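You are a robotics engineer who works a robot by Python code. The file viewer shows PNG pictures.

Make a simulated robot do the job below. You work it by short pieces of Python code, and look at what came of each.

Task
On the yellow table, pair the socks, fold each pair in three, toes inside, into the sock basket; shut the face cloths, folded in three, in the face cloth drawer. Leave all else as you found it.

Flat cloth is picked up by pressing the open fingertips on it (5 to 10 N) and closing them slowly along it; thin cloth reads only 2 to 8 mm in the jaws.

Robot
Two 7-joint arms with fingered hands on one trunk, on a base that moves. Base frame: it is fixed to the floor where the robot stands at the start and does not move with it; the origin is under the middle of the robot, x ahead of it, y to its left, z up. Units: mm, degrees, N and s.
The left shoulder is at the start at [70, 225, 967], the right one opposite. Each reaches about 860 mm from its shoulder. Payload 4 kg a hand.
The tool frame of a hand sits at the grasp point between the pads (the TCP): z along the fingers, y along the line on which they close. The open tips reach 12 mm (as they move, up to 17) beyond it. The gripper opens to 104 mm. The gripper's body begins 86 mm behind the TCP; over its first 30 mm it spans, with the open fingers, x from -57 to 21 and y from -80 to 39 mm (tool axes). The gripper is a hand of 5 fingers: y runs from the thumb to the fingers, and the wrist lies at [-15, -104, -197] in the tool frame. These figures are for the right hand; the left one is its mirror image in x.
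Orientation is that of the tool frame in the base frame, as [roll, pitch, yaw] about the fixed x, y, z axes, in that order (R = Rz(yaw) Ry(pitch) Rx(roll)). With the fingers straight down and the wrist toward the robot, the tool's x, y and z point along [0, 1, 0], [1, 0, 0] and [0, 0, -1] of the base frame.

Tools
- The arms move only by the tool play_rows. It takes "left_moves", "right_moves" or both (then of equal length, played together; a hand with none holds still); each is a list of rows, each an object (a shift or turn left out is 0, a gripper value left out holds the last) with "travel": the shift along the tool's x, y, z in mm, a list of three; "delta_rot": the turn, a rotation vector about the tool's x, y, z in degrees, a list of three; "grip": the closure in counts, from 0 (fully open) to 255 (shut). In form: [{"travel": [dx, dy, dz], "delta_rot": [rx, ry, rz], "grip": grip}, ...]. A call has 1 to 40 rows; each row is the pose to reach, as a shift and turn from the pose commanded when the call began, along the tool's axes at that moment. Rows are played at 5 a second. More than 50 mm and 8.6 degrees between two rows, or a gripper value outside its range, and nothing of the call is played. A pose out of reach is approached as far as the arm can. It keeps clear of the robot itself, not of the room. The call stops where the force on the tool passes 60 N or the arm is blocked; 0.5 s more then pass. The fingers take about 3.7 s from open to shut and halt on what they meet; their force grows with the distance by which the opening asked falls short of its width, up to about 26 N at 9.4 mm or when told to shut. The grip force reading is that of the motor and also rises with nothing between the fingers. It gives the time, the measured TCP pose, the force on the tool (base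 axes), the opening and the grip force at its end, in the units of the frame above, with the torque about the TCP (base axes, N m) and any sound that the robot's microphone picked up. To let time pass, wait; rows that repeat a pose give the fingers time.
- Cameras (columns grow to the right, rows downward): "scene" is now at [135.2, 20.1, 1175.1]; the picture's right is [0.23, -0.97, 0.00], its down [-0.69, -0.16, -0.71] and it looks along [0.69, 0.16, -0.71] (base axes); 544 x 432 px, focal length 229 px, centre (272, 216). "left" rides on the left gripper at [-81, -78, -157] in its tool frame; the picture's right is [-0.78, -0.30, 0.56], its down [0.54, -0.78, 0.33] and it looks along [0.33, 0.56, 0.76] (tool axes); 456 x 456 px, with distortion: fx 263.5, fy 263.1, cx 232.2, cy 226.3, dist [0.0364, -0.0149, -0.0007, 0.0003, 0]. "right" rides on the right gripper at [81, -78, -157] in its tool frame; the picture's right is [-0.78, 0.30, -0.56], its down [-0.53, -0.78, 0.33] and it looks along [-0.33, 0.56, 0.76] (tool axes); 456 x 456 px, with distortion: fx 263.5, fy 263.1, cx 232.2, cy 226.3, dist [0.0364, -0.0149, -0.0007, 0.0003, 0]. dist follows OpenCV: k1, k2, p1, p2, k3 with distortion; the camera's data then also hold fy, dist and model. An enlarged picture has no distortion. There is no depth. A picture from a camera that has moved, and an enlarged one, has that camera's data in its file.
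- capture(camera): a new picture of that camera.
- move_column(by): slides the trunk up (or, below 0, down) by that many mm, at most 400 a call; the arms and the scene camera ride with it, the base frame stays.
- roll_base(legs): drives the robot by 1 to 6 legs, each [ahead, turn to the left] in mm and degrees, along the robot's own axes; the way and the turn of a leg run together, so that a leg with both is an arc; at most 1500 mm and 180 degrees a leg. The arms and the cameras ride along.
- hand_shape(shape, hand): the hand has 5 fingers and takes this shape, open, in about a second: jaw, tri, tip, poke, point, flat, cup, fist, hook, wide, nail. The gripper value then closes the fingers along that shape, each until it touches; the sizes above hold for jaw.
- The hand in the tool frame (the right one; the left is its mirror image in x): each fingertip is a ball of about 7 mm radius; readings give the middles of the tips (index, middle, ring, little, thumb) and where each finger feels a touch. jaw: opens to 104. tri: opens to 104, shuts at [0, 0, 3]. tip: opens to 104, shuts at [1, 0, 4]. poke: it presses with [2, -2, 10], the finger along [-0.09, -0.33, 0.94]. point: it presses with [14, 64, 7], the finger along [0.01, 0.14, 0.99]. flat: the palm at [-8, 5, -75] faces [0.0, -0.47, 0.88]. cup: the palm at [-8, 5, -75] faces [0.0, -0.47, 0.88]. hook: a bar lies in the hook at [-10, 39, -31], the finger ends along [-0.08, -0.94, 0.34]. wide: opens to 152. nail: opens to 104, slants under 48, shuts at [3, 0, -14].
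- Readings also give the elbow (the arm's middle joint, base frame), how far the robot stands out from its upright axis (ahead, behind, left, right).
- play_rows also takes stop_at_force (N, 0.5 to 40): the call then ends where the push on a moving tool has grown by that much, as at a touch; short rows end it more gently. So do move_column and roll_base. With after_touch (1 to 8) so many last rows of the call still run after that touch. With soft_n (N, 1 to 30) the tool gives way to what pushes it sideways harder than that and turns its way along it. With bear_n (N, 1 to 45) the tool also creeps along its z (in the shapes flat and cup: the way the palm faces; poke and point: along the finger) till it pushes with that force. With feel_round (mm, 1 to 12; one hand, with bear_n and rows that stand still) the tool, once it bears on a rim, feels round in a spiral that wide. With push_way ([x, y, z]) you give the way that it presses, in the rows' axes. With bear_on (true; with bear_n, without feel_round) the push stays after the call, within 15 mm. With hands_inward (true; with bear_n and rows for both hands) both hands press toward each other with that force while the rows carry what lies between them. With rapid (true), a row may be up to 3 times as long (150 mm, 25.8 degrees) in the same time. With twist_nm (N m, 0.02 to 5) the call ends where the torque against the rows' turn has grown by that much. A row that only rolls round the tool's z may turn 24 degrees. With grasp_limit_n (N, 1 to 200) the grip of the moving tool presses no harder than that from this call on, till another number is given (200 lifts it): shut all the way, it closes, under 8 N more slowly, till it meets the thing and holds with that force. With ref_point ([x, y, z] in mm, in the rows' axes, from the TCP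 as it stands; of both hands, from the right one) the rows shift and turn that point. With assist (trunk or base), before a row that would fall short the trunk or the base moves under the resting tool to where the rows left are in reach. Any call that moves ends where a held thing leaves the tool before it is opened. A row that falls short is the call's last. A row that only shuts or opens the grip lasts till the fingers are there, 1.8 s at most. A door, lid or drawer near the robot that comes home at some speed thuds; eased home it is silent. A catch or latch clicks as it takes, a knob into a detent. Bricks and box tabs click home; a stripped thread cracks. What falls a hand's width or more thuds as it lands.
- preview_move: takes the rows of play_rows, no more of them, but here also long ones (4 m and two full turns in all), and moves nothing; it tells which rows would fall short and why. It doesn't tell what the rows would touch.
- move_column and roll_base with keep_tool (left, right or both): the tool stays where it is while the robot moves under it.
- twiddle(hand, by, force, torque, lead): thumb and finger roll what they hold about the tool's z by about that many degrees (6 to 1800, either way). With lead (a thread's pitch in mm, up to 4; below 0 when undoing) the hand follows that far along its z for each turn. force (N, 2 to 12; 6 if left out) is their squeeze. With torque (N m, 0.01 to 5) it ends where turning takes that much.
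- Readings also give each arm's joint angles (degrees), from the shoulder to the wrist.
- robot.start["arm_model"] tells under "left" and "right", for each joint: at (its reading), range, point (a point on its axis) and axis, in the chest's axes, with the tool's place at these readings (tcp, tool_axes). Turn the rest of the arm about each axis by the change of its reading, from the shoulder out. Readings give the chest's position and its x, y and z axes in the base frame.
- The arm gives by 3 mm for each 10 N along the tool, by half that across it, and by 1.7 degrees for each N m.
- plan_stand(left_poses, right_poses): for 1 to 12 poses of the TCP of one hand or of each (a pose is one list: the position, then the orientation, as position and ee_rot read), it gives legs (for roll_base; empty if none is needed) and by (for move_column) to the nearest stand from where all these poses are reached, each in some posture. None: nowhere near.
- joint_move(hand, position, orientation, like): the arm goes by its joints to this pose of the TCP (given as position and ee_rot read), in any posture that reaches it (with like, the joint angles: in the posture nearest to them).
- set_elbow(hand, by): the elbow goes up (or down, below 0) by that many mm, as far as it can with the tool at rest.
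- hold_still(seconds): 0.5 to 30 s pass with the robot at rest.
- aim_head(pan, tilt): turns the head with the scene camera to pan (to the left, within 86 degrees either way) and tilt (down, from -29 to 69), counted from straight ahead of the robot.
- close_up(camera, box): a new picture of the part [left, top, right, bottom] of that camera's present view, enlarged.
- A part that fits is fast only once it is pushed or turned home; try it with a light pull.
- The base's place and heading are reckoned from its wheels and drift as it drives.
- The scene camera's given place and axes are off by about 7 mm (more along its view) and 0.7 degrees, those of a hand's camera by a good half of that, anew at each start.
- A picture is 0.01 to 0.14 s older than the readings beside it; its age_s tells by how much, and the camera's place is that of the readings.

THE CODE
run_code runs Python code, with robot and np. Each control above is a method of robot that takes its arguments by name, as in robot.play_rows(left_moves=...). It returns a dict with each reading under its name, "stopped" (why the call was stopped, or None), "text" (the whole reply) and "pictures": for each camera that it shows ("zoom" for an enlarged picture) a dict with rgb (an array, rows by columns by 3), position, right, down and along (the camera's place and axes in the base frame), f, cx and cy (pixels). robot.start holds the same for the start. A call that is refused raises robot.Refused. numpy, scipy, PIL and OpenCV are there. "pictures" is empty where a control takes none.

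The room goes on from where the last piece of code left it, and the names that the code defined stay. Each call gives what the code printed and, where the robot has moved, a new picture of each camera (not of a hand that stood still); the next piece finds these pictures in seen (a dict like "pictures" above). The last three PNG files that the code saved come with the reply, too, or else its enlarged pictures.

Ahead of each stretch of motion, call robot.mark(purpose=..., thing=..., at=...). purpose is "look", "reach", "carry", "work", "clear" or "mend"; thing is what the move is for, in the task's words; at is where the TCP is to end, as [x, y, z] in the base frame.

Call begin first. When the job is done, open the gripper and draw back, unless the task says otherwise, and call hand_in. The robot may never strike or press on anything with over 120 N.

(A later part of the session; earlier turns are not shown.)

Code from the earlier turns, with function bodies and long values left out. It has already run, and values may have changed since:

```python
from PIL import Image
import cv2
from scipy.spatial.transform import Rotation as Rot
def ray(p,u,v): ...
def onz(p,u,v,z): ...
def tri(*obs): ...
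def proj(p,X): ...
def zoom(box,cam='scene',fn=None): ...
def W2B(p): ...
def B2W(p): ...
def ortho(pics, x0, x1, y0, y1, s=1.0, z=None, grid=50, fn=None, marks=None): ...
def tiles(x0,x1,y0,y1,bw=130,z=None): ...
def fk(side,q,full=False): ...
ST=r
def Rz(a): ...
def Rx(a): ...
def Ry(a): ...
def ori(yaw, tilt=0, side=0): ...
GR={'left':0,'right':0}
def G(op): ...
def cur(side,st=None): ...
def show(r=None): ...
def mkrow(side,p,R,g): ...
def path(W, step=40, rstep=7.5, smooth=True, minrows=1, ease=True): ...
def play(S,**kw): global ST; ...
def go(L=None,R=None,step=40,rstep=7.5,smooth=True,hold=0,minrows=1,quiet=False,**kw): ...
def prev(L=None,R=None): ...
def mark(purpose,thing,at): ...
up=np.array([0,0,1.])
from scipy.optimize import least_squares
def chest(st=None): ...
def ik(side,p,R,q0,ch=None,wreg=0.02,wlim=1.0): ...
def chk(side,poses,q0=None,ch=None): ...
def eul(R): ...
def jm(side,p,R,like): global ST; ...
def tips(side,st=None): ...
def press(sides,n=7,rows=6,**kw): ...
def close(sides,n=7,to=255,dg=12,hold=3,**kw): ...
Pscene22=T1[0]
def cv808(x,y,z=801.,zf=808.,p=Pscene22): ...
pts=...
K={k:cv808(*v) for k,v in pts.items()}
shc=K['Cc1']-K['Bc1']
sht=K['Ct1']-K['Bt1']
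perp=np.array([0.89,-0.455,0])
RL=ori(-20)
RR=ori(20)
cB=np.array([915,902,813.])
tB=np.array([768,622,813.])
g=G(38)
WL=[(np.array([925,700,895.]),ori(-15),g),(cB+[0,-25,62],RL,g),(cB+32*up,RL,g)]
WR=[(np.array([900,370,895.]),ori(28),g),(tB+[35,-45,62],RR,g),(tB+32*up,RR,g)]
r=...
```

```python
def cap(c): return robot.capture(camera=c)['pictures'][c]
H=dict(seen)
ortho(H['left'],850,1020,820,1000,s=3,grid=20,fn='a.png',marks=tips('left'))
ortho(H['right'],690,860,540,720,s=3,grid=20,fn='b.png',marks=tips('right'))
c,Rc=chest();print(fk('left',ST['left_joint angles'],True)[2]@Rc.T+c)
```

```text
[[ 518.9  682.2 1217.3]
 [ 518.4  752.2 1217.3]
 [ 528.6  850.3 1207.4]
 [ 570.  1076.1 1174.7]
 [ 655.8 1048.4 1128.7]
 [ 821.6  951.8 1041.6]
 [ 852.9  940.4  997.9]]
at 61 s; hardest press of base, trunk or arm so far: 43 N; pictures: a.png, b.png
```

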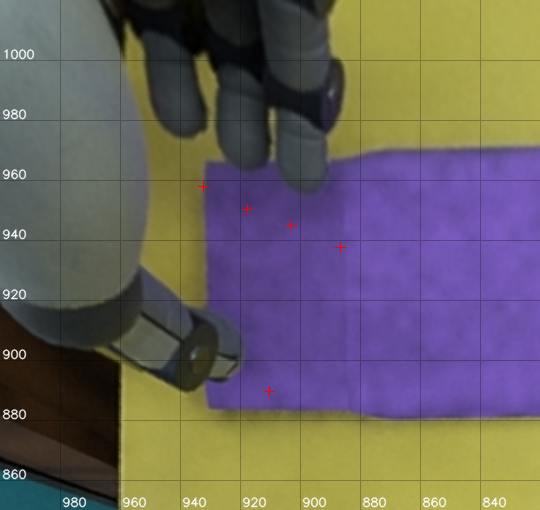

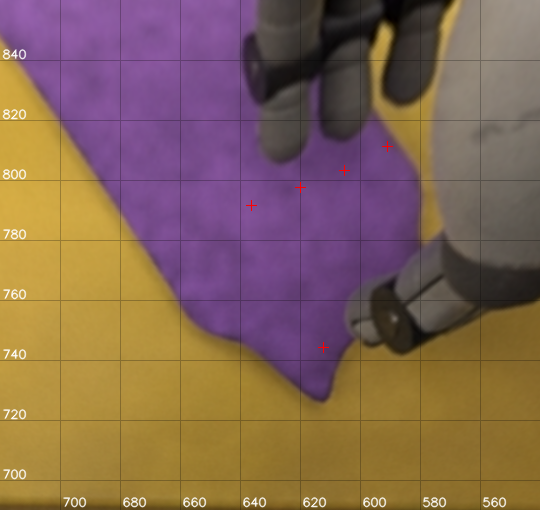

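```python
cB=np.array([913,904,813.]);tB=np.array([764,621,813.])
go(L=[(cB+3*up,RL,g)],R=[(tB+3*up,RR,g)],step=12,quiet=True)
r=press(['left','right'],rows=6,n=6)
if 'leant' not in r['text']:
    r=close(['left','right'],n=6,dg=10,hold=2)
    zoom([150,190,330,370],'left','a.png');zoom([130,190,310,370],'right','b.png')
else: print(r['text'])
```

```text
t 64.0 stopped: None
  left [913.9 904.  813.3] yaw -20 z [0.01, -0.0, -1.0] F [ 0.2 -0.2  6.1] open 36.9 gf 0.1 q [45, 79, -78, 106, 57, -25, 21]
  right [764.5 621.3 813.3] yaw 20 z [0.01, 0.0, -1.0] F [ 0.7 -0.9  6.2] open 37.9 gf 0.0 q [31, 9, -86, 116, -3, -95, 69]
t 69.3 stopped: None
  left [913.3 903.  811.8] yaw -20 z [0.0, -0.01, -1.0] F [-0.5  1.1  6. ] open 8.5 gf 26.4 q [45, 79, -78, 106, 58, -25, 21]
  right [764.7 620.  812.5] yaw 20 z [0.01, 0.0, -1.0] F [ 0.6 -2.3  7.1] open 4.3 gf 26.0 q [31, 9, -86, 116, -3, -95, 69]
at 70 s; hardest press of base, trunk or arm so far: 43 N; pictures: scene, right, left, a.png, b.png
```

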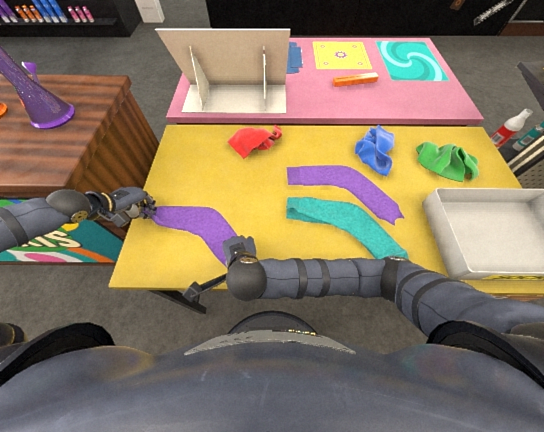

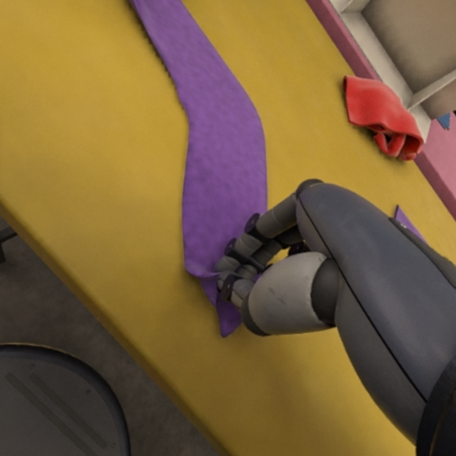

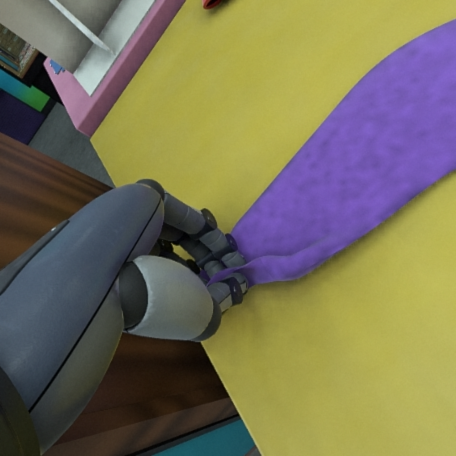

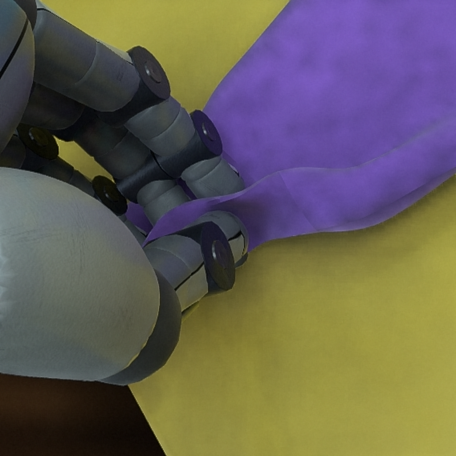

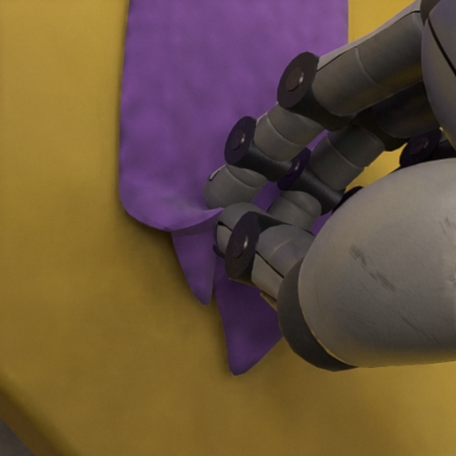

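```python
pL0,_=cur('left');pR0,_=cur('right')
yL=RL[:,1];yR=RR[:,1]
tL=pL0+shc+19*yL+[0,-3,0];tR=pR0+sht+19*yR+[4,0,0];tL[2]=tR[2]=818
print(tL,tR)
mark('carry','purple sock',tR)
o1=[(15*perp+60*up,0,0),(55*perp+150*up,0.0,0),(70*perp+190*up,.25,5),(105*perp+190*up,.8,18),(118*perp+160*up,1.0,22)]
o1+=[(a*perp+h*up,1.0,t) for a,h,t in [(112,125,20),(85,92,14),(45,60,6),(8,36,0)]]
WL=[(pL0+o+(tL-pL0)*f,ori(-20,t)) for o,f,t in o1];WR=[(pR0+o+(tR-pR0)*f,RR) for o,f,t in o1]
r=prev(L=WL,R=WR)
if 'fall short' not in r['text']:
    go(L=WL[:5],R=WR[:5],step=32,quiet=True)
    if not ST['stopped']: go(L=WL[5:],R=WR[5:],step=18,hold=2)
    T=tiles(850,1160,100,540,bw=150);ortho(T,690,1170,60,560,s=1.8,fn='a.png')
```

```text
[1079.9  445.3  818. ] [939.3 178.3 818. ]
every row is in reach
left fingertips at the last pose, as now bent (base frame): [[886.0, 775.0, 844.0], [883.0, 791.0, 845.0], [881.0, 807.0, 847.0], [883.0, 822.0, 859.0], [871.0, 779.0, 847.0]]
right fingertips at the last pose, as now bent (base frame): [[836.0, 490.0, 847.0], [843.0, 478.0, 848.0], [851.0, 464.0, 850.0], [863.0, 453.0, 863.0], [831.0, 481.0, 851.0]]
t 79.0 stopped: None
  left [1087.6  441.4  853.8] yaw -20 z [-0.0, -0.0, -1.0] F [ 0.9 -0.2 -1.3] open 3.5 gf 25.8 q [68, 2, -85, 63, 41, -56, 50]
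  right [946.1 174.7 854. ] yaw 20 z [-0.0, -0.0, -1.0] F [ 0.1 -2.   1.1] open 2.5 gf 26.0 q [27, 74, -47, 108, 61, -41, 15]
at 79 s; hardest press of base, trunk or arm so far: 43 N; pictures: scene, right, left, a.png
```

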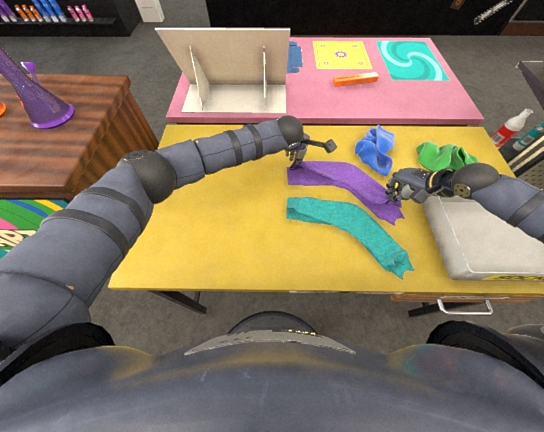

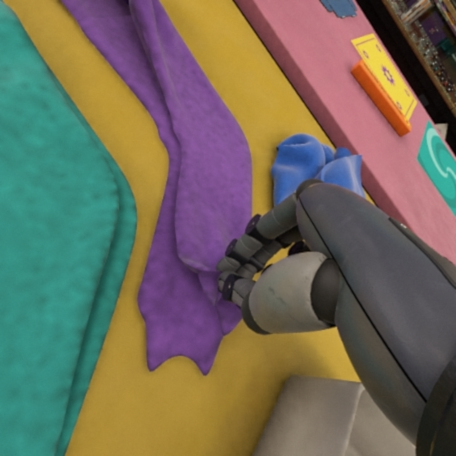

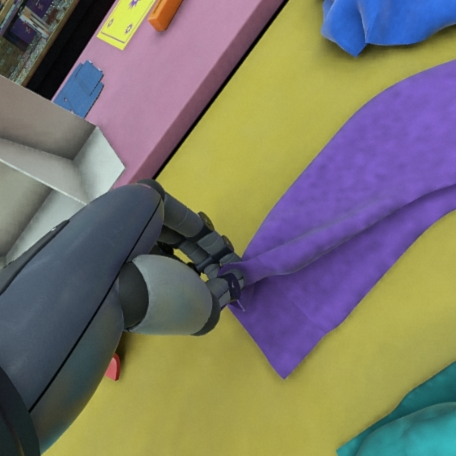

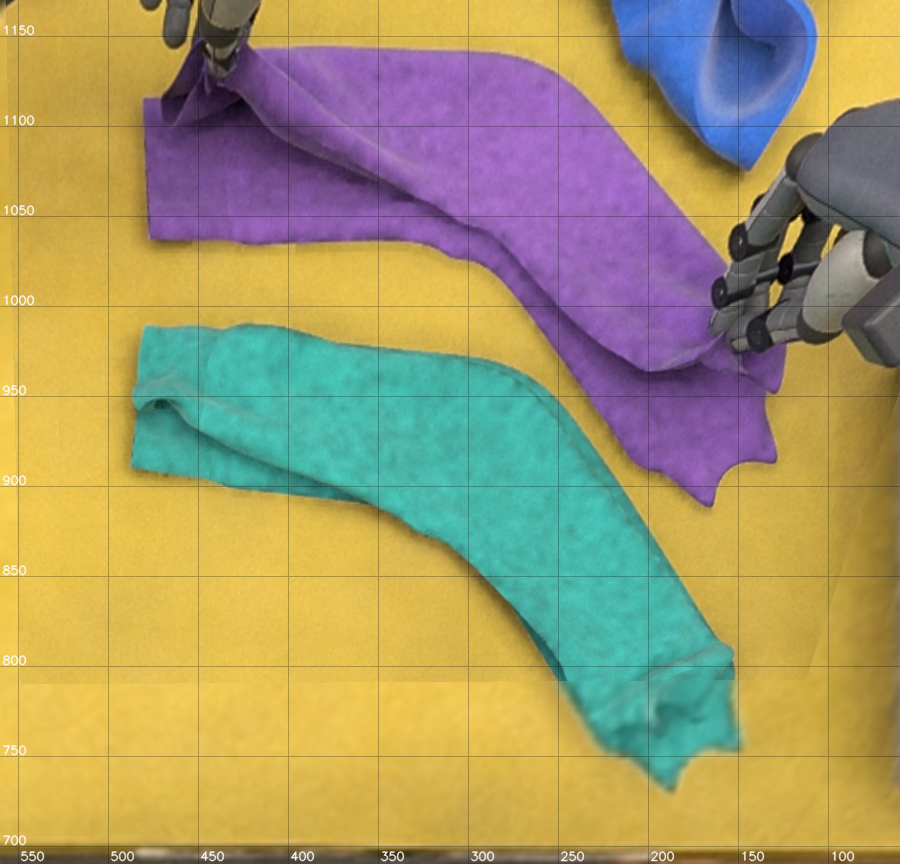

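```python
pl,_=cur('left');pr,_=cur('right')
pl=pl+[-21,6,-8];pr=pr+[-20,3,-6]
go(L=[(pl,RL)],R=[(pr,RR)],step=8,quiet=True)
mark('clear','purple sock',pr+30*up)
go(L=[(pl-12*yL,RL,G(30)),(pl-14*yL+[0,10,35],RL,G(40))],R=[(pr-12*yR,RR,G(30)),(pr-14*yR+35*up,RR,G(40))],step=20,smooth=False)
T=tiles(720,1160,100,540,bw=150);ortho(T,690,1170,60,560,s=1.8,fn='a.png')
```

```text
t 82.6 stopped: None
  left [1052.9  462.2  880.8] yaw -20 z [0.01, -0.0, -1.0] F [ 0.4 -0.5  0.4] open 39.7 gf 0.1 q [68, 10, -84, 79, 38, -64, 56]
  right [912.6 173.  882.5] yaw 20 z [-0.0, -0.0, -1.0] F [-1.2  0.1  0.6] open 38.3 gf 0.0 q [24, 82, -45, 116, 61, -39, 21]
at 83 s; hardest press of base, trunk or arm so far: 43 N; pictures: scene, right, left, a.png
```

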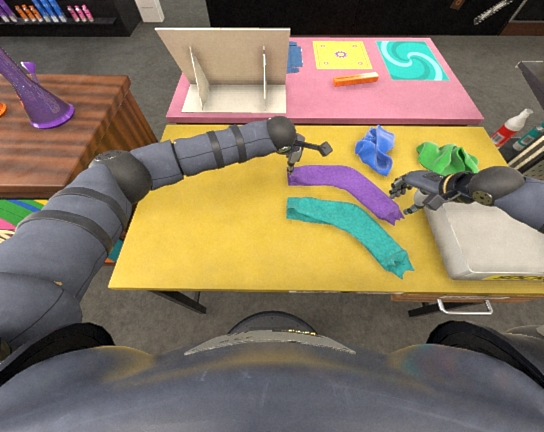

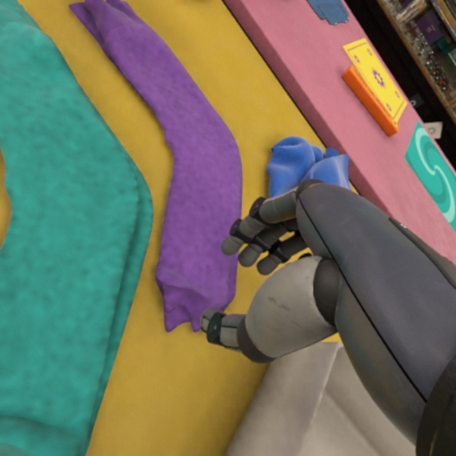

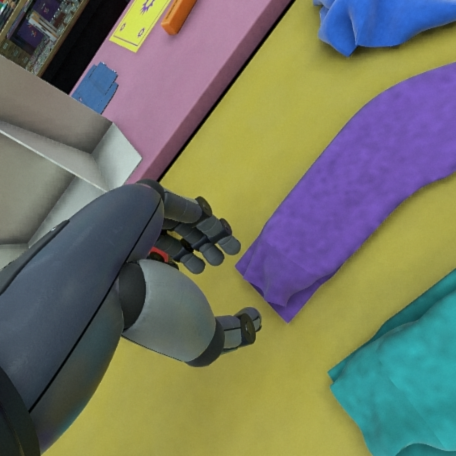

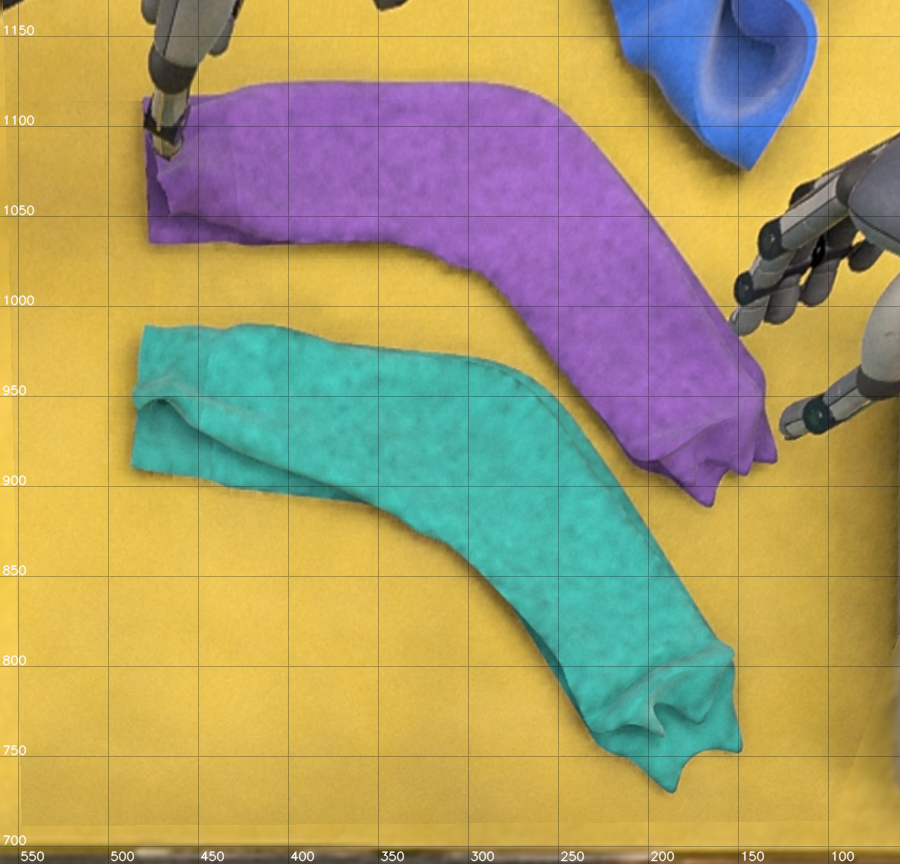

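```python
bT=np.array([-0.835,-0.55,0]);F1=np.array([855,239,0.]);F2=np.array([928,346,0.]);u=(F2-F1)/np.linalg.norm(F2-F1)
RR=ori(33.5);RL=ori(-95)
tP=np.array([770,191,816.]);cP=np.array([952,457,816.])
g=G(42)
WL=[(cP+[0,20,70],RL,g)];WR=[(tP+32*up,RR,g)]
e1=F1+62*u+[0,0,850];e2=F2-70*u+[0,0,860]
r=prev(L=WL+[(cP,RL),(cP+[0,-100,90],ori(-108)),(e2,ori(-123))],R=WR+[(tP,RR),(F1+[0,0,890],ori(45)),(e1,ori(56))])
if 'fall short' not in r['text']:
    mark('reach','teal socks',tP)
    go(L=WL,R=WR,step=35)
    ortho(cap('left'),880,1050,380,560,s=3,grid=20,fn='a.png',marks=tips('left'),z=804)
    ortho(cap('right'),700,900,110,310,s=3,grid=20,fn='b.png',marks=tips('right'),z=804)
```

```text
every row is in reach
left fingertips at the last pose, as now bent (base frame): [[728.0, 545.0, 856.0], [744.0, 541.0, 856.0], [759.0, 537.0, 860.0], [775.0, 532.0, 872.0], [746.0, 597.0, 857.0]]
right fingertips at the last pose, as now bent (base frame): [[742.0, 600.0, 846.0], [759.0, 596.0, 846.0], [775.0, 591.0, 849.0], [790.0, 590.0, 862.0], [734.0, 545.0, 847.0]]
t 86.1 stopped: None
  left [952.5 477.5 886. ] yaw -95 z [-0.0, 0.0, -1.0] F [ 0.  -0.5  0.3] open 41.6 gf 0.0 q [70, 19, -84, 82, 94, -57, -41]
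  right [770.3 191.2 848.3] yaw 34 z [0.0, -0.0, -1.0] F [-0.2 -0.8 -0.1] open 40.4 gf 0.1 q [18, 100, -66, 131, 30, -14, 40]
at 86 s; hardest press of base, trunk or arm so far: 43 N; pictures: scene, right, left, a.png, b.png
```

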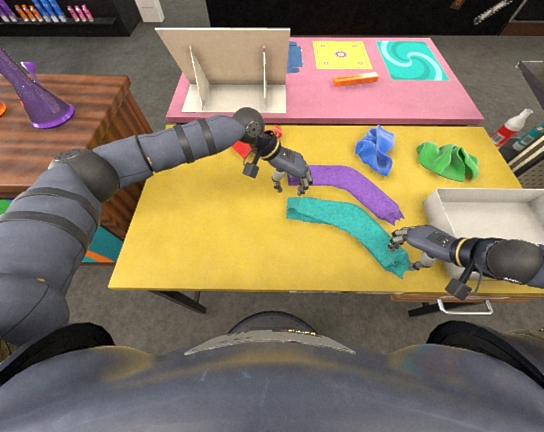

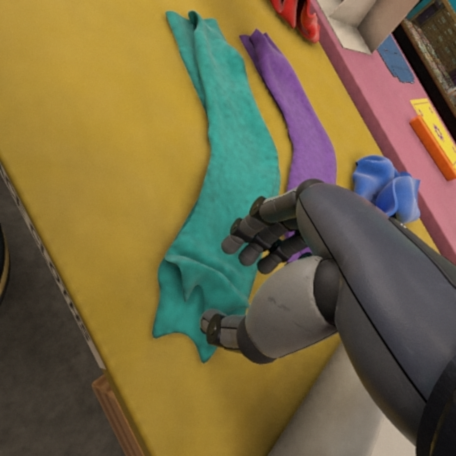

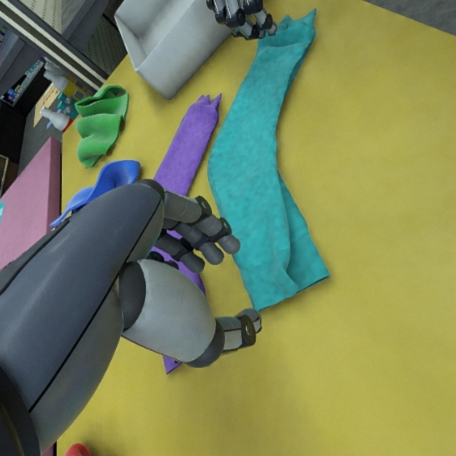

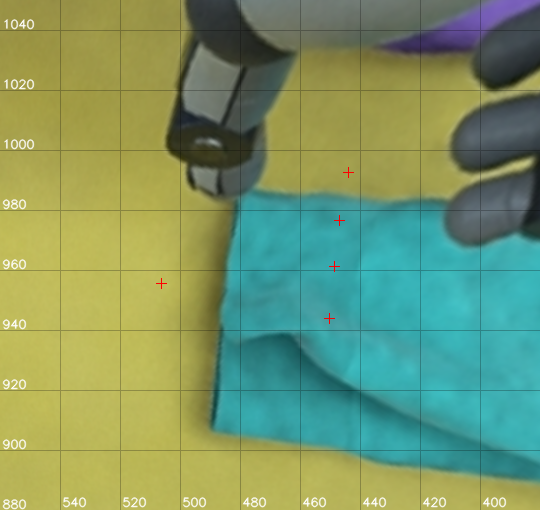

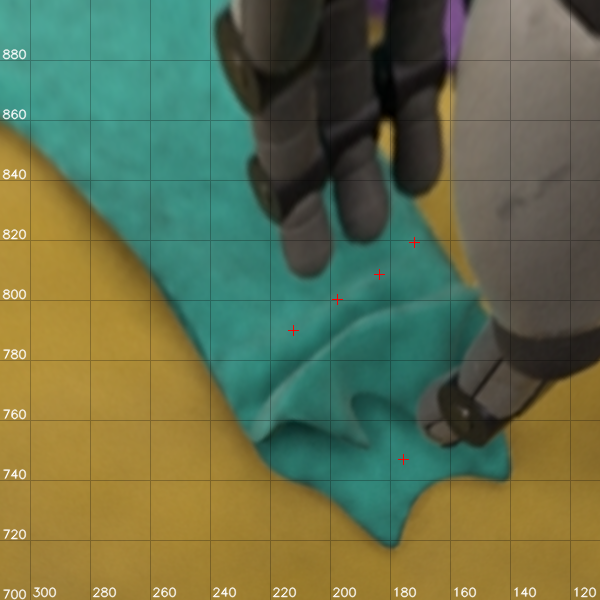

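```python
H=dict(seen)
print('left cam toe tips',B2W(onz(H['left'],316.5,8.5,802)),B2W(onz(H['left'],288,15.5,802)))
print('right cam toe tips',B2W(onz(H['right'],154,337,802)),B2W(onz(H['right'],204,362,802)))
print('cuff corner L',B2W(onz(H['left'],330,276,802)),'R',B2W(onz(H['right'],166,13,802)))
def overlay(z,pts,fn,rad=7):
    im=np.ascontiguousarray(z['rgb']).copy();uv,d=proj(z,W2B(pts))
    for (a,b_),dd in zip(uv,d): cv2.circle(im,(int(round(a*16-8)),int(round(b_*16-8))),int(rad*z['f']/dd*16),(255,0,0),1,cv2.LINE_AA,4)
    Image.fromarray(im).save(fn)
overlay(zoom([170,200,320,350],'right'),tips('right'),'a.png')
overlay(zoom([140,200,290,350],'left'),tips('left'),'b.png')
z1=zoom([365,210,465,290]);overlay(z1,tips('right'),'c1.png');z2=zoom([245,140,345,220]);overlay(z2,tips('left'),'c2.png')
Image.fromarray(np.hstack([np.array(Image.open('c1.png')),np.array(Image.open('c2.png'))])).save('c.png')
Image.open('a.png').save('a.png');Image.open('b.png').save('b.png')
```

```text
left cam toe tips [718.3 179.6 802. ] [742.  140.2 802. ]
right cam toe tips [718.2 178.4 802. ] [741.8 140.1 802. ]
cuff corner L [907.  489.1 802. ] R [904.6 485.7 802. ]
at 86 s; hardest press of base, trunk or arm so far: 43 N; pictures: c.png, a.png, b.png
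```

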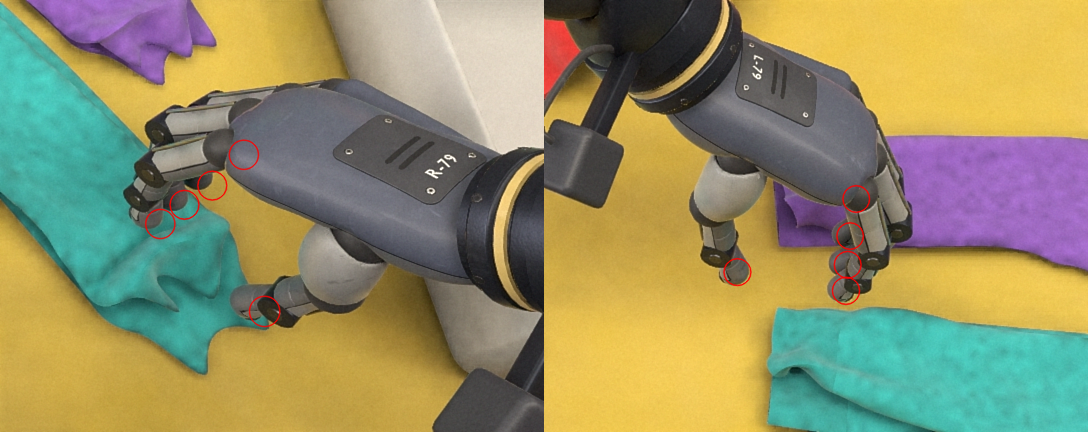

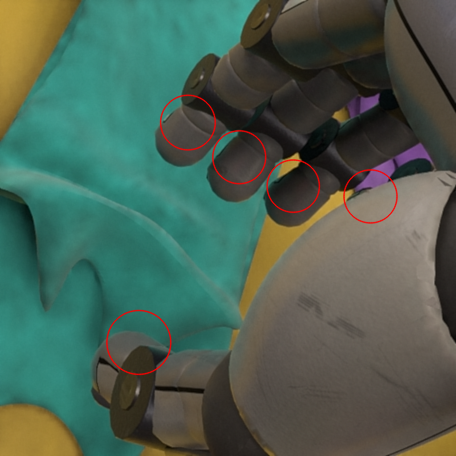

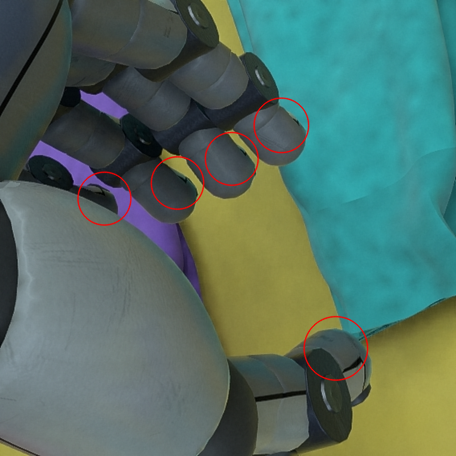

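```python
pairs=[((1048.5,913.5),(1048.3,917.2)),((885.6,607.9),(877.6,602.6)),((907.9,569.5),(900.6,564)),((888.7,925.6),(884,931)),((967.6,925.6),(966,932)),((735.9,614),(726,612)),((730,187),(718.2,179)),((752,149),(742,140)),((910,487),(906,488)),((1037.4,477.4),(1035,477))]
uvs=proj(Pscene22,W2B([[*a,801] for a,_ in pairs]))[0];Xs=W2B([[*b_,801.5] for _,b_ in pairs])
def corr(p,x):
    Rc=np.array([p['right'],p['down'],p['along']]).T
    Rn=Rc@Rot.from_rotvec(x[3:],degrees=True).as_matrix();q=dict(p)
    q.update(position=np.array(p['position'])+Rc@x[:3],right=Rn[:,0],down=Rn[:,1],along=Rn[:,2],fixed=True);return q
def res(x): return np.r_[((proj(corr(Pscene22,x),Xs)[0]-uvs)/0.7).ravel(),x[:3]/[6,6,10],x[3:]/.6]
SC=least_squares(res,np.zeros(6)).x;print(np.round(SC,2).tolist(),np.round(res(SC),1))
def fix(p): return p if p.get('fixed') else corr(p,SC)
_zoom=zoom
def zoom(box,cam='scene',fn=None):
    z=_zoom(box,cam,fn);return fix(z) if cam=='scene' else z
def cap(c):
    p=robot.capture(camera=c)['pictures'][c];return fix(p) if c=='scene' else p
_tiles=tiles
def tiles(*a,**k): return [fix(p) for p in _tiles(*a,**k)]
def top(x0,x1,y0,y1,s=2,z=None,bw=130,fn='a.png',grid=50,marks=None):
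    T=tiles(x0,x1,y0,y1,bw=bw);ortho(T,x0,x1,y0,y1,s=s,z=z,fn=fn,grid=grid,marks=marks);return T
T=top(700,1150,90,520,s=2,z=803)
```

```text
[3.84, 4.1, -15.91, -0.06, -0.07, 0.22] [ 0.4 -0.5  1.8  0.8  1.5  0.6 -0.2  0.  -0.5 -0.6  0.6  0.6  0.1  0.7  0.1 -0.1 -2.2 -0.9 -1.6 -0.6  0.6  0.7 -1.6 -0.1 -0.1  0.4]
at 86 s; hardest press of base, trunk or arm so far: 43 N; pictures: a.png
```

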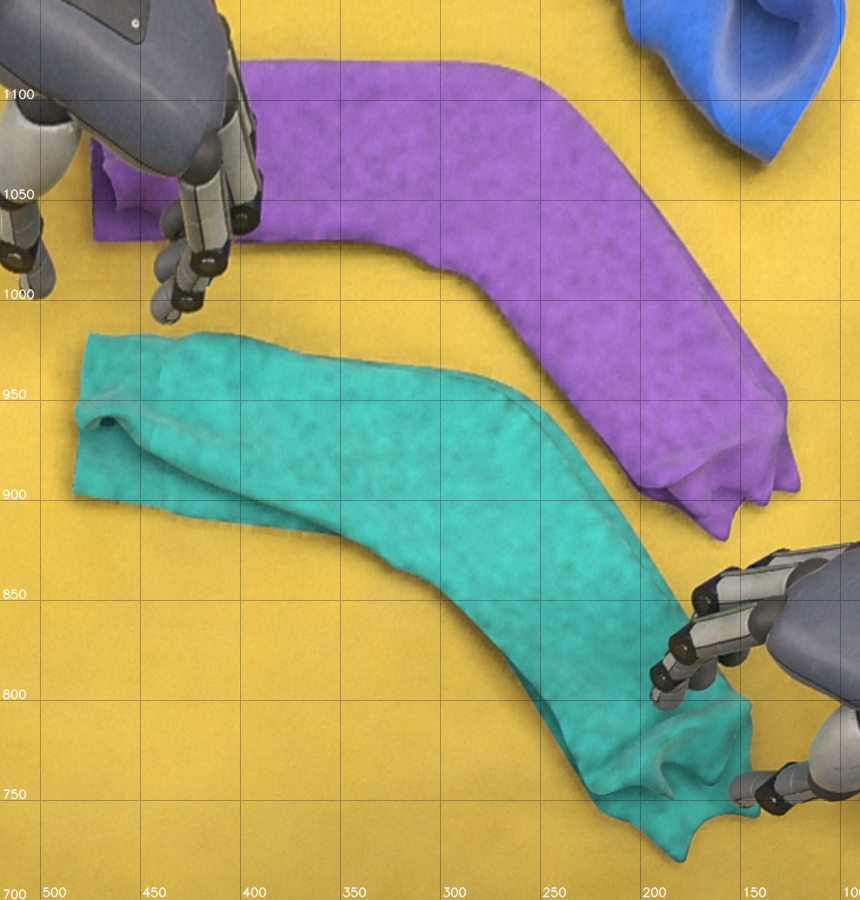

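```python
def pinch(sides,n=7,shift=None,dg=10,hold=2):
    # close with the hand sliding by shift[s] mm along tool y (+: fingers stand still)
    k=max(int(np.ceil((255-GR[s])/dg)) for s in sides);S={}
    for s in sides:
        p,R=cur(s);d=(shift or {}).get(s,0);y=R[:,1].copy();y[2]=0;y/=np.linalg.norm(y)
        gs=list(np.linspace(GR[s],255,k+1)[1:])+[255]*hold
        S[s]=[(p+y*d*min(1,max(0,(g_-GR[s]-4)/(240-GR[s]))),R,g_) for g_ in gs]
    r=play(S,bear_n=n);show(r);return r
RR=ori(33)
tP=np.array([768,187,818.])
go(R=[(tP,RR,g)],step=12,quiet=True)
r=press(['right'],rows=6,n=8)
r=pinch(['right'],n=8,shift={'right':15})
zoom([130,190,310,370],'right','a.png');zoom([230,0,350,120],'left','b.png')
```

```text
t 88.8 stopped: None
  left [951.9 477.9 886.3] yaw -95 z [-0.0, 0.0, -1.0] F [ 0.  -0.8  0.4] open 41.6 gf 0.1 q [70, 19, -84, 82, 94, -57, -41]
  right [768.7 187.6 814.7] yaw 33 z [0.01, 0.0, -1.0] F [-1.  -0.7  7.9] open 39.2 gf 0.1 q [22, 96, -74, 127, 17, -13, 49]
t 91.9 stopped: None
  left [952.2 478.3 886.5] yaw -95 z [-0.0, 0.0, -1.0] F [-1.  -1.   0.7] open 41.6 gf 0.0 q [70, 19, -84, 82, 94, -57, -41]
  right [780.4 196.5 813.5] yaw 33 z [0.01, 0.0, -1.0] F [-2.2  1.6  8.9] open 6.3 gf 26.3 q [20, 93, -71, 126, 25, -15, 42]
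at 92 s; hardest press of base, trunk or arm so far: 43 N; pictures: scene, right, a.png, b.png
```

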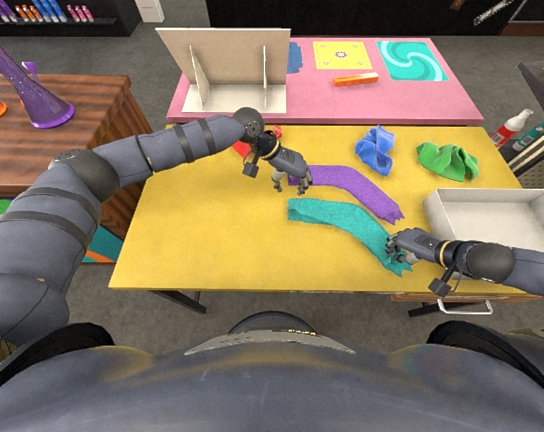

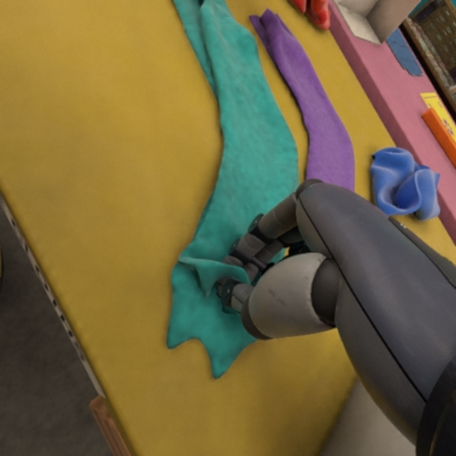

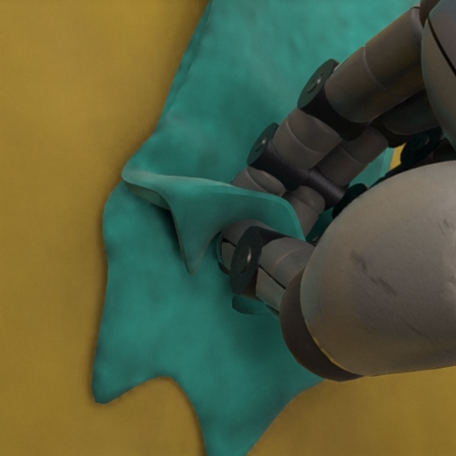

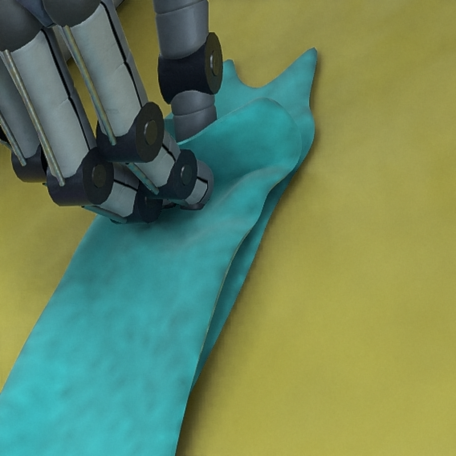

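```python
F1=np.array([848,235,0.]);F2=np.array([927,341,0.]);u=(F2-F1)/np.linalg.norm(F2-F1);bT=np.array([-0.845,-0.535,0])
def Z(p,z): return np.array([p[0],p[1],z],float)
e=Z(F1+68*u,842)
mark('work','teal socks',e)
go(R=[(Z(F1+62*bT,848),ori(35)),(Z(F1+22*bT,874),ori(42)),(Z(F1+30*u,868),ori(49)),(e,ori(53))],step=16,hold=1)
T=top(700,1050,90,520,s=2,z=805)
```

```text
t 95.7 stopped: None
  left [953.  477.9 886.2] yaw -95 z [-0.0, 0.0, -1.0] F [-0.3 -0.2  1.3] open 41.6 gf 0.1 q [70, 19, -84, 82, 94, -57, -41]
  right [889.1 288.5 836.8] yaw 53 z [-0.01, -0.0, -1.0] F [-0.  -1.3  0.3] open 1.5 gf 25.6 q [28, 67, -52, 114, 72, -44, -15]
at 96 s; hardest press of base, trunk or arm so far: 43 N; pictures: scene, right, a.png
```

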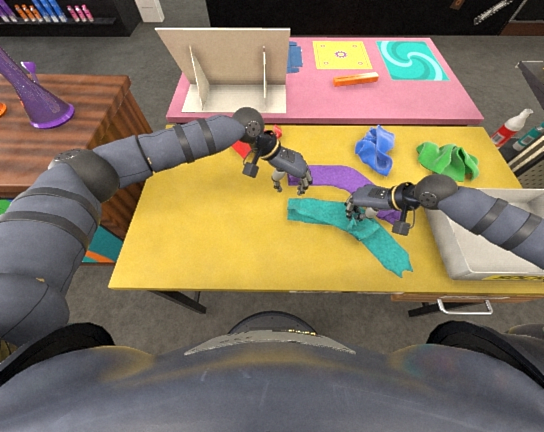

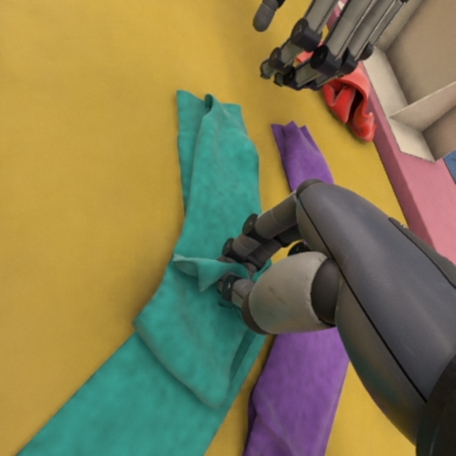

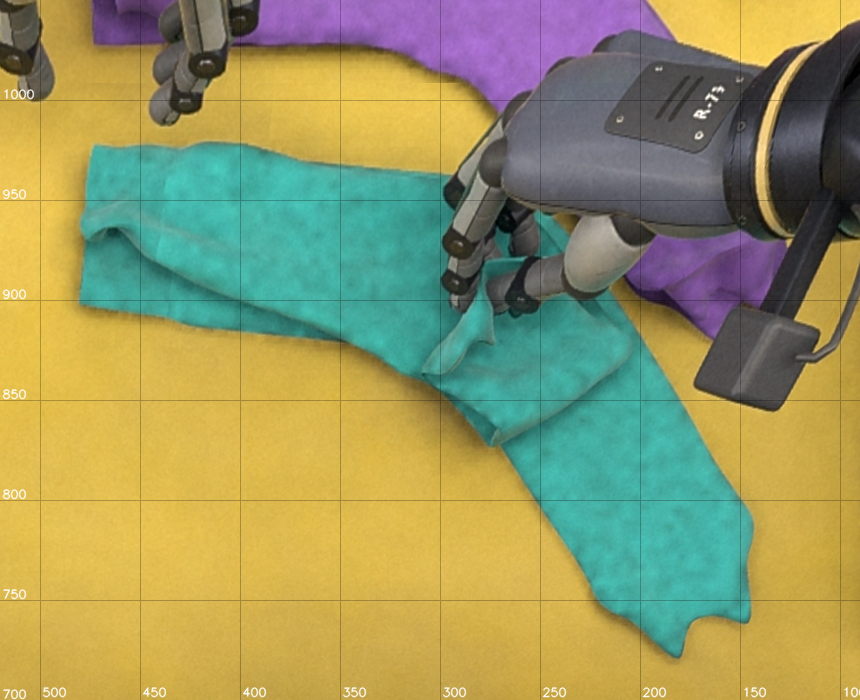

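```python
p,R=cur('right')
mark('clear','teal socks',p+35*u+45*up)
go(R=[(p+8*u,R,G(22)),(p+38*u+4*up,R,G(36)),(p+35*u+50*up,ori(48),G(38))],step=14)
T=top(700,1050,90,520,s=2,z=805)
```

```text
t 98.5 stopped: None
  left [952.9 477.8 886.1] yaw -95 z [-0.0, 0.0, -1.0] F [-0.4 -1.7  0.7] open 41.6 gf 0.0 q [70, 19, -84, 82, 94, -57, -41]
  right [910.1 316.2 887.2] yaw 48 z [-0.0, -0.0, -1.0] F [ 0.6 -0.9  2.8] open 38.2 gf 0.1 q [34, 63, -49, 118, 66, -54, -2]
at 98 s; hardest press of base, trunk or arm so far: 43 N; pictures: scene, right, a.png
```

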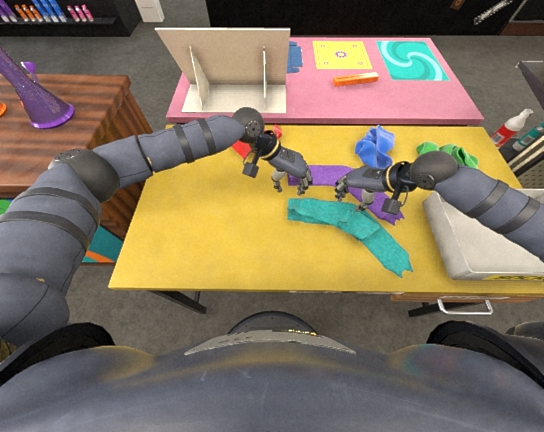

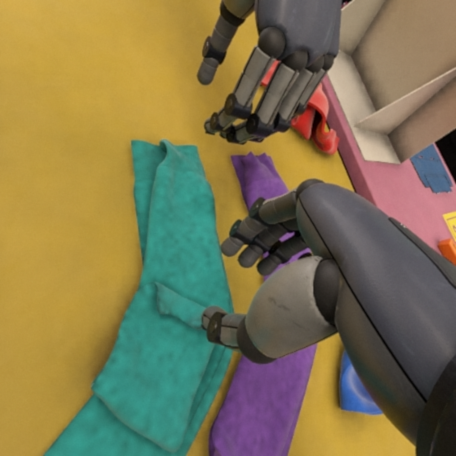

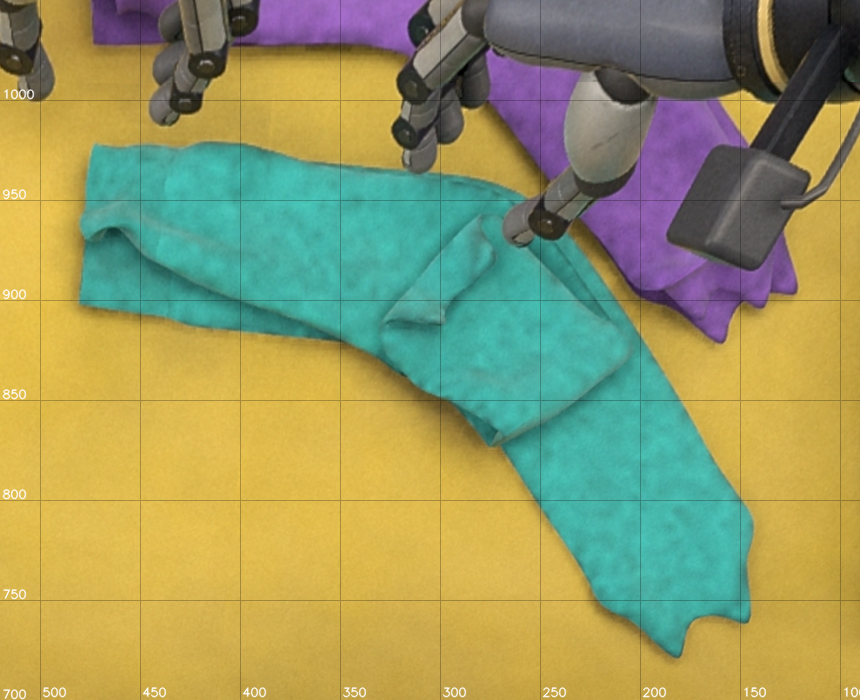

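```python
zoom([110,240,260,390],'right','a.png');zoom([170,60,330,220],'left','b.png');zoom([325,195,395,251],fn='c.png')
```

```text
at 98 s; hardest press of base, trunk or arm so far: 43 N; pictures: a.png, b.png, c.png
```

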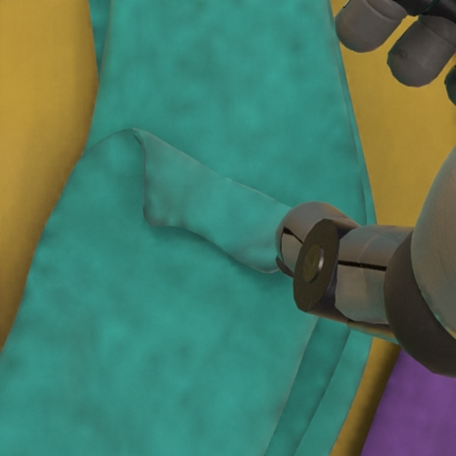

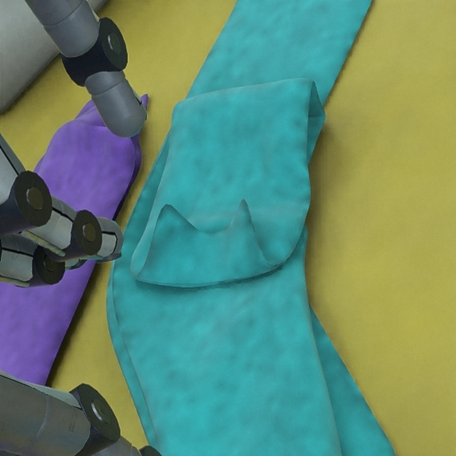

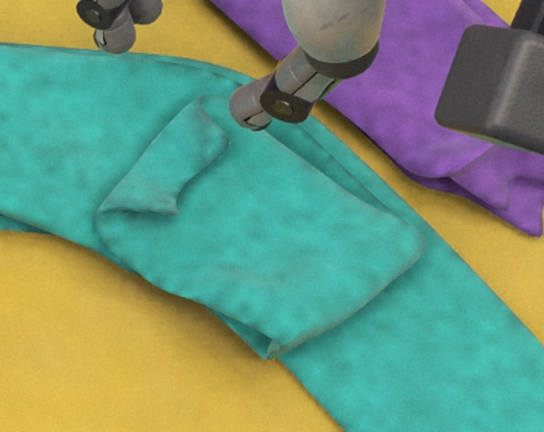

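```python
zr=zoom([110,240,260,390],'right');zl=zoom([170,60,330,220],'left');zs=zoom([325,195,395,251])
def T3(*o):
    X,e=tri(*o);print(B2W(X),e);return B2W(X)
T3((zl,166,204),(zs,227,143));T3((zl,244,199),(zs,177,213),(zr,151,226))
T3((zl,132,276),(zs,201,97));T3((zl,283,264),(zs,98,210),(zr,133,129));T3((zl,309,78),(zs,274,346))
```

```text
[904.2 284.1 833.9] [0.9, 0.9]
[877.8 304.3 824. ] [0.5, 0.7, 0.9]
[937.5 282.7 815.6] [1.9, 1.9]
[884.  331.6 810.2] [2.4, 2.7, 0.7]
[825.2 276.9 823.9] [2.1, 2.1]
at 98 s; hardest press of base, trunk or arm so far: 43 N; pictures: 136_zoom.png, 137_zoom.png, 138_zoom.png
```

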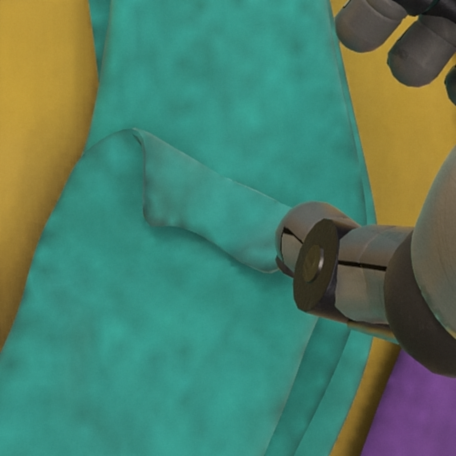

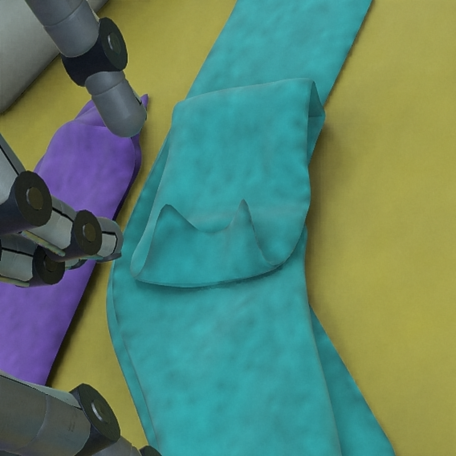

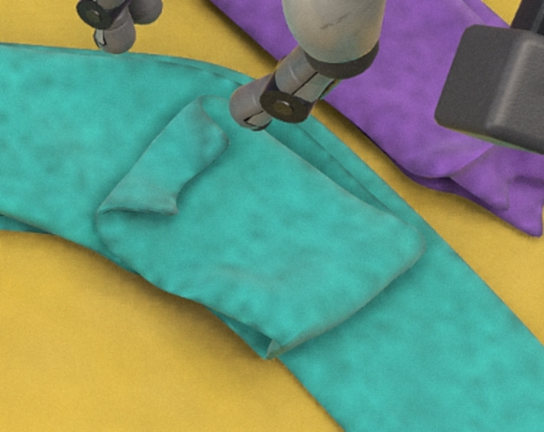

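```python
u2=np.array([0.68,0.733,0]);s0=np.array([897,299,825.])
mark('work','teal socks',s0+64*u2)
g=G(50)
go(R=[(s0+22*up,ori(47),g),(s0,ori(47),g),(s0+30*u2-1*up,ori(47),g),(s0+62*u2-3*up,ori(47),g),(s0+66*u2+25*up,ori(47),g)],step=14,smooth=False,quiet=True)
RR=ori(32);tP=np.array([765,183,816.]);g=G(34)
mark('reach','teal socks',tP)
go(R=[(np.array([880,285,885.]),ori(42),g),(tP+[10,8,50],RR,g),(tP+24*up,RR,g)],step=35)
T=top(700,1050,90,520,s=2,z=805)
ortho(cap('right'),700,900,110,310,s=3,grid=20,fn='b.png',marks=tips('right'),z=802)
zoom([170,60,330,220],'left','c.png')
```

```text
t 103.7 stopped: None
  left [953.  477.6 886. ] yaw -95 z [-0.0, 0.0, -1.0] F [-0.6 -1.6  0.2] open 41.6 gf 0.0 q [70, 19, -84, 82, 94, -57, -41]
  right [765.4 182.4 839.4] yaw 32 z [-0.01, 0.01, -1.0] F [0.3 1.6 2.1] open 34.6 gf 0.1 q [22, 100, -72, 130, 29, -12, 41]
at 104 s; hardest press of base, trunk or arm so far: 43 N; pictures: scene, right, a.png, b.png, c.png
```

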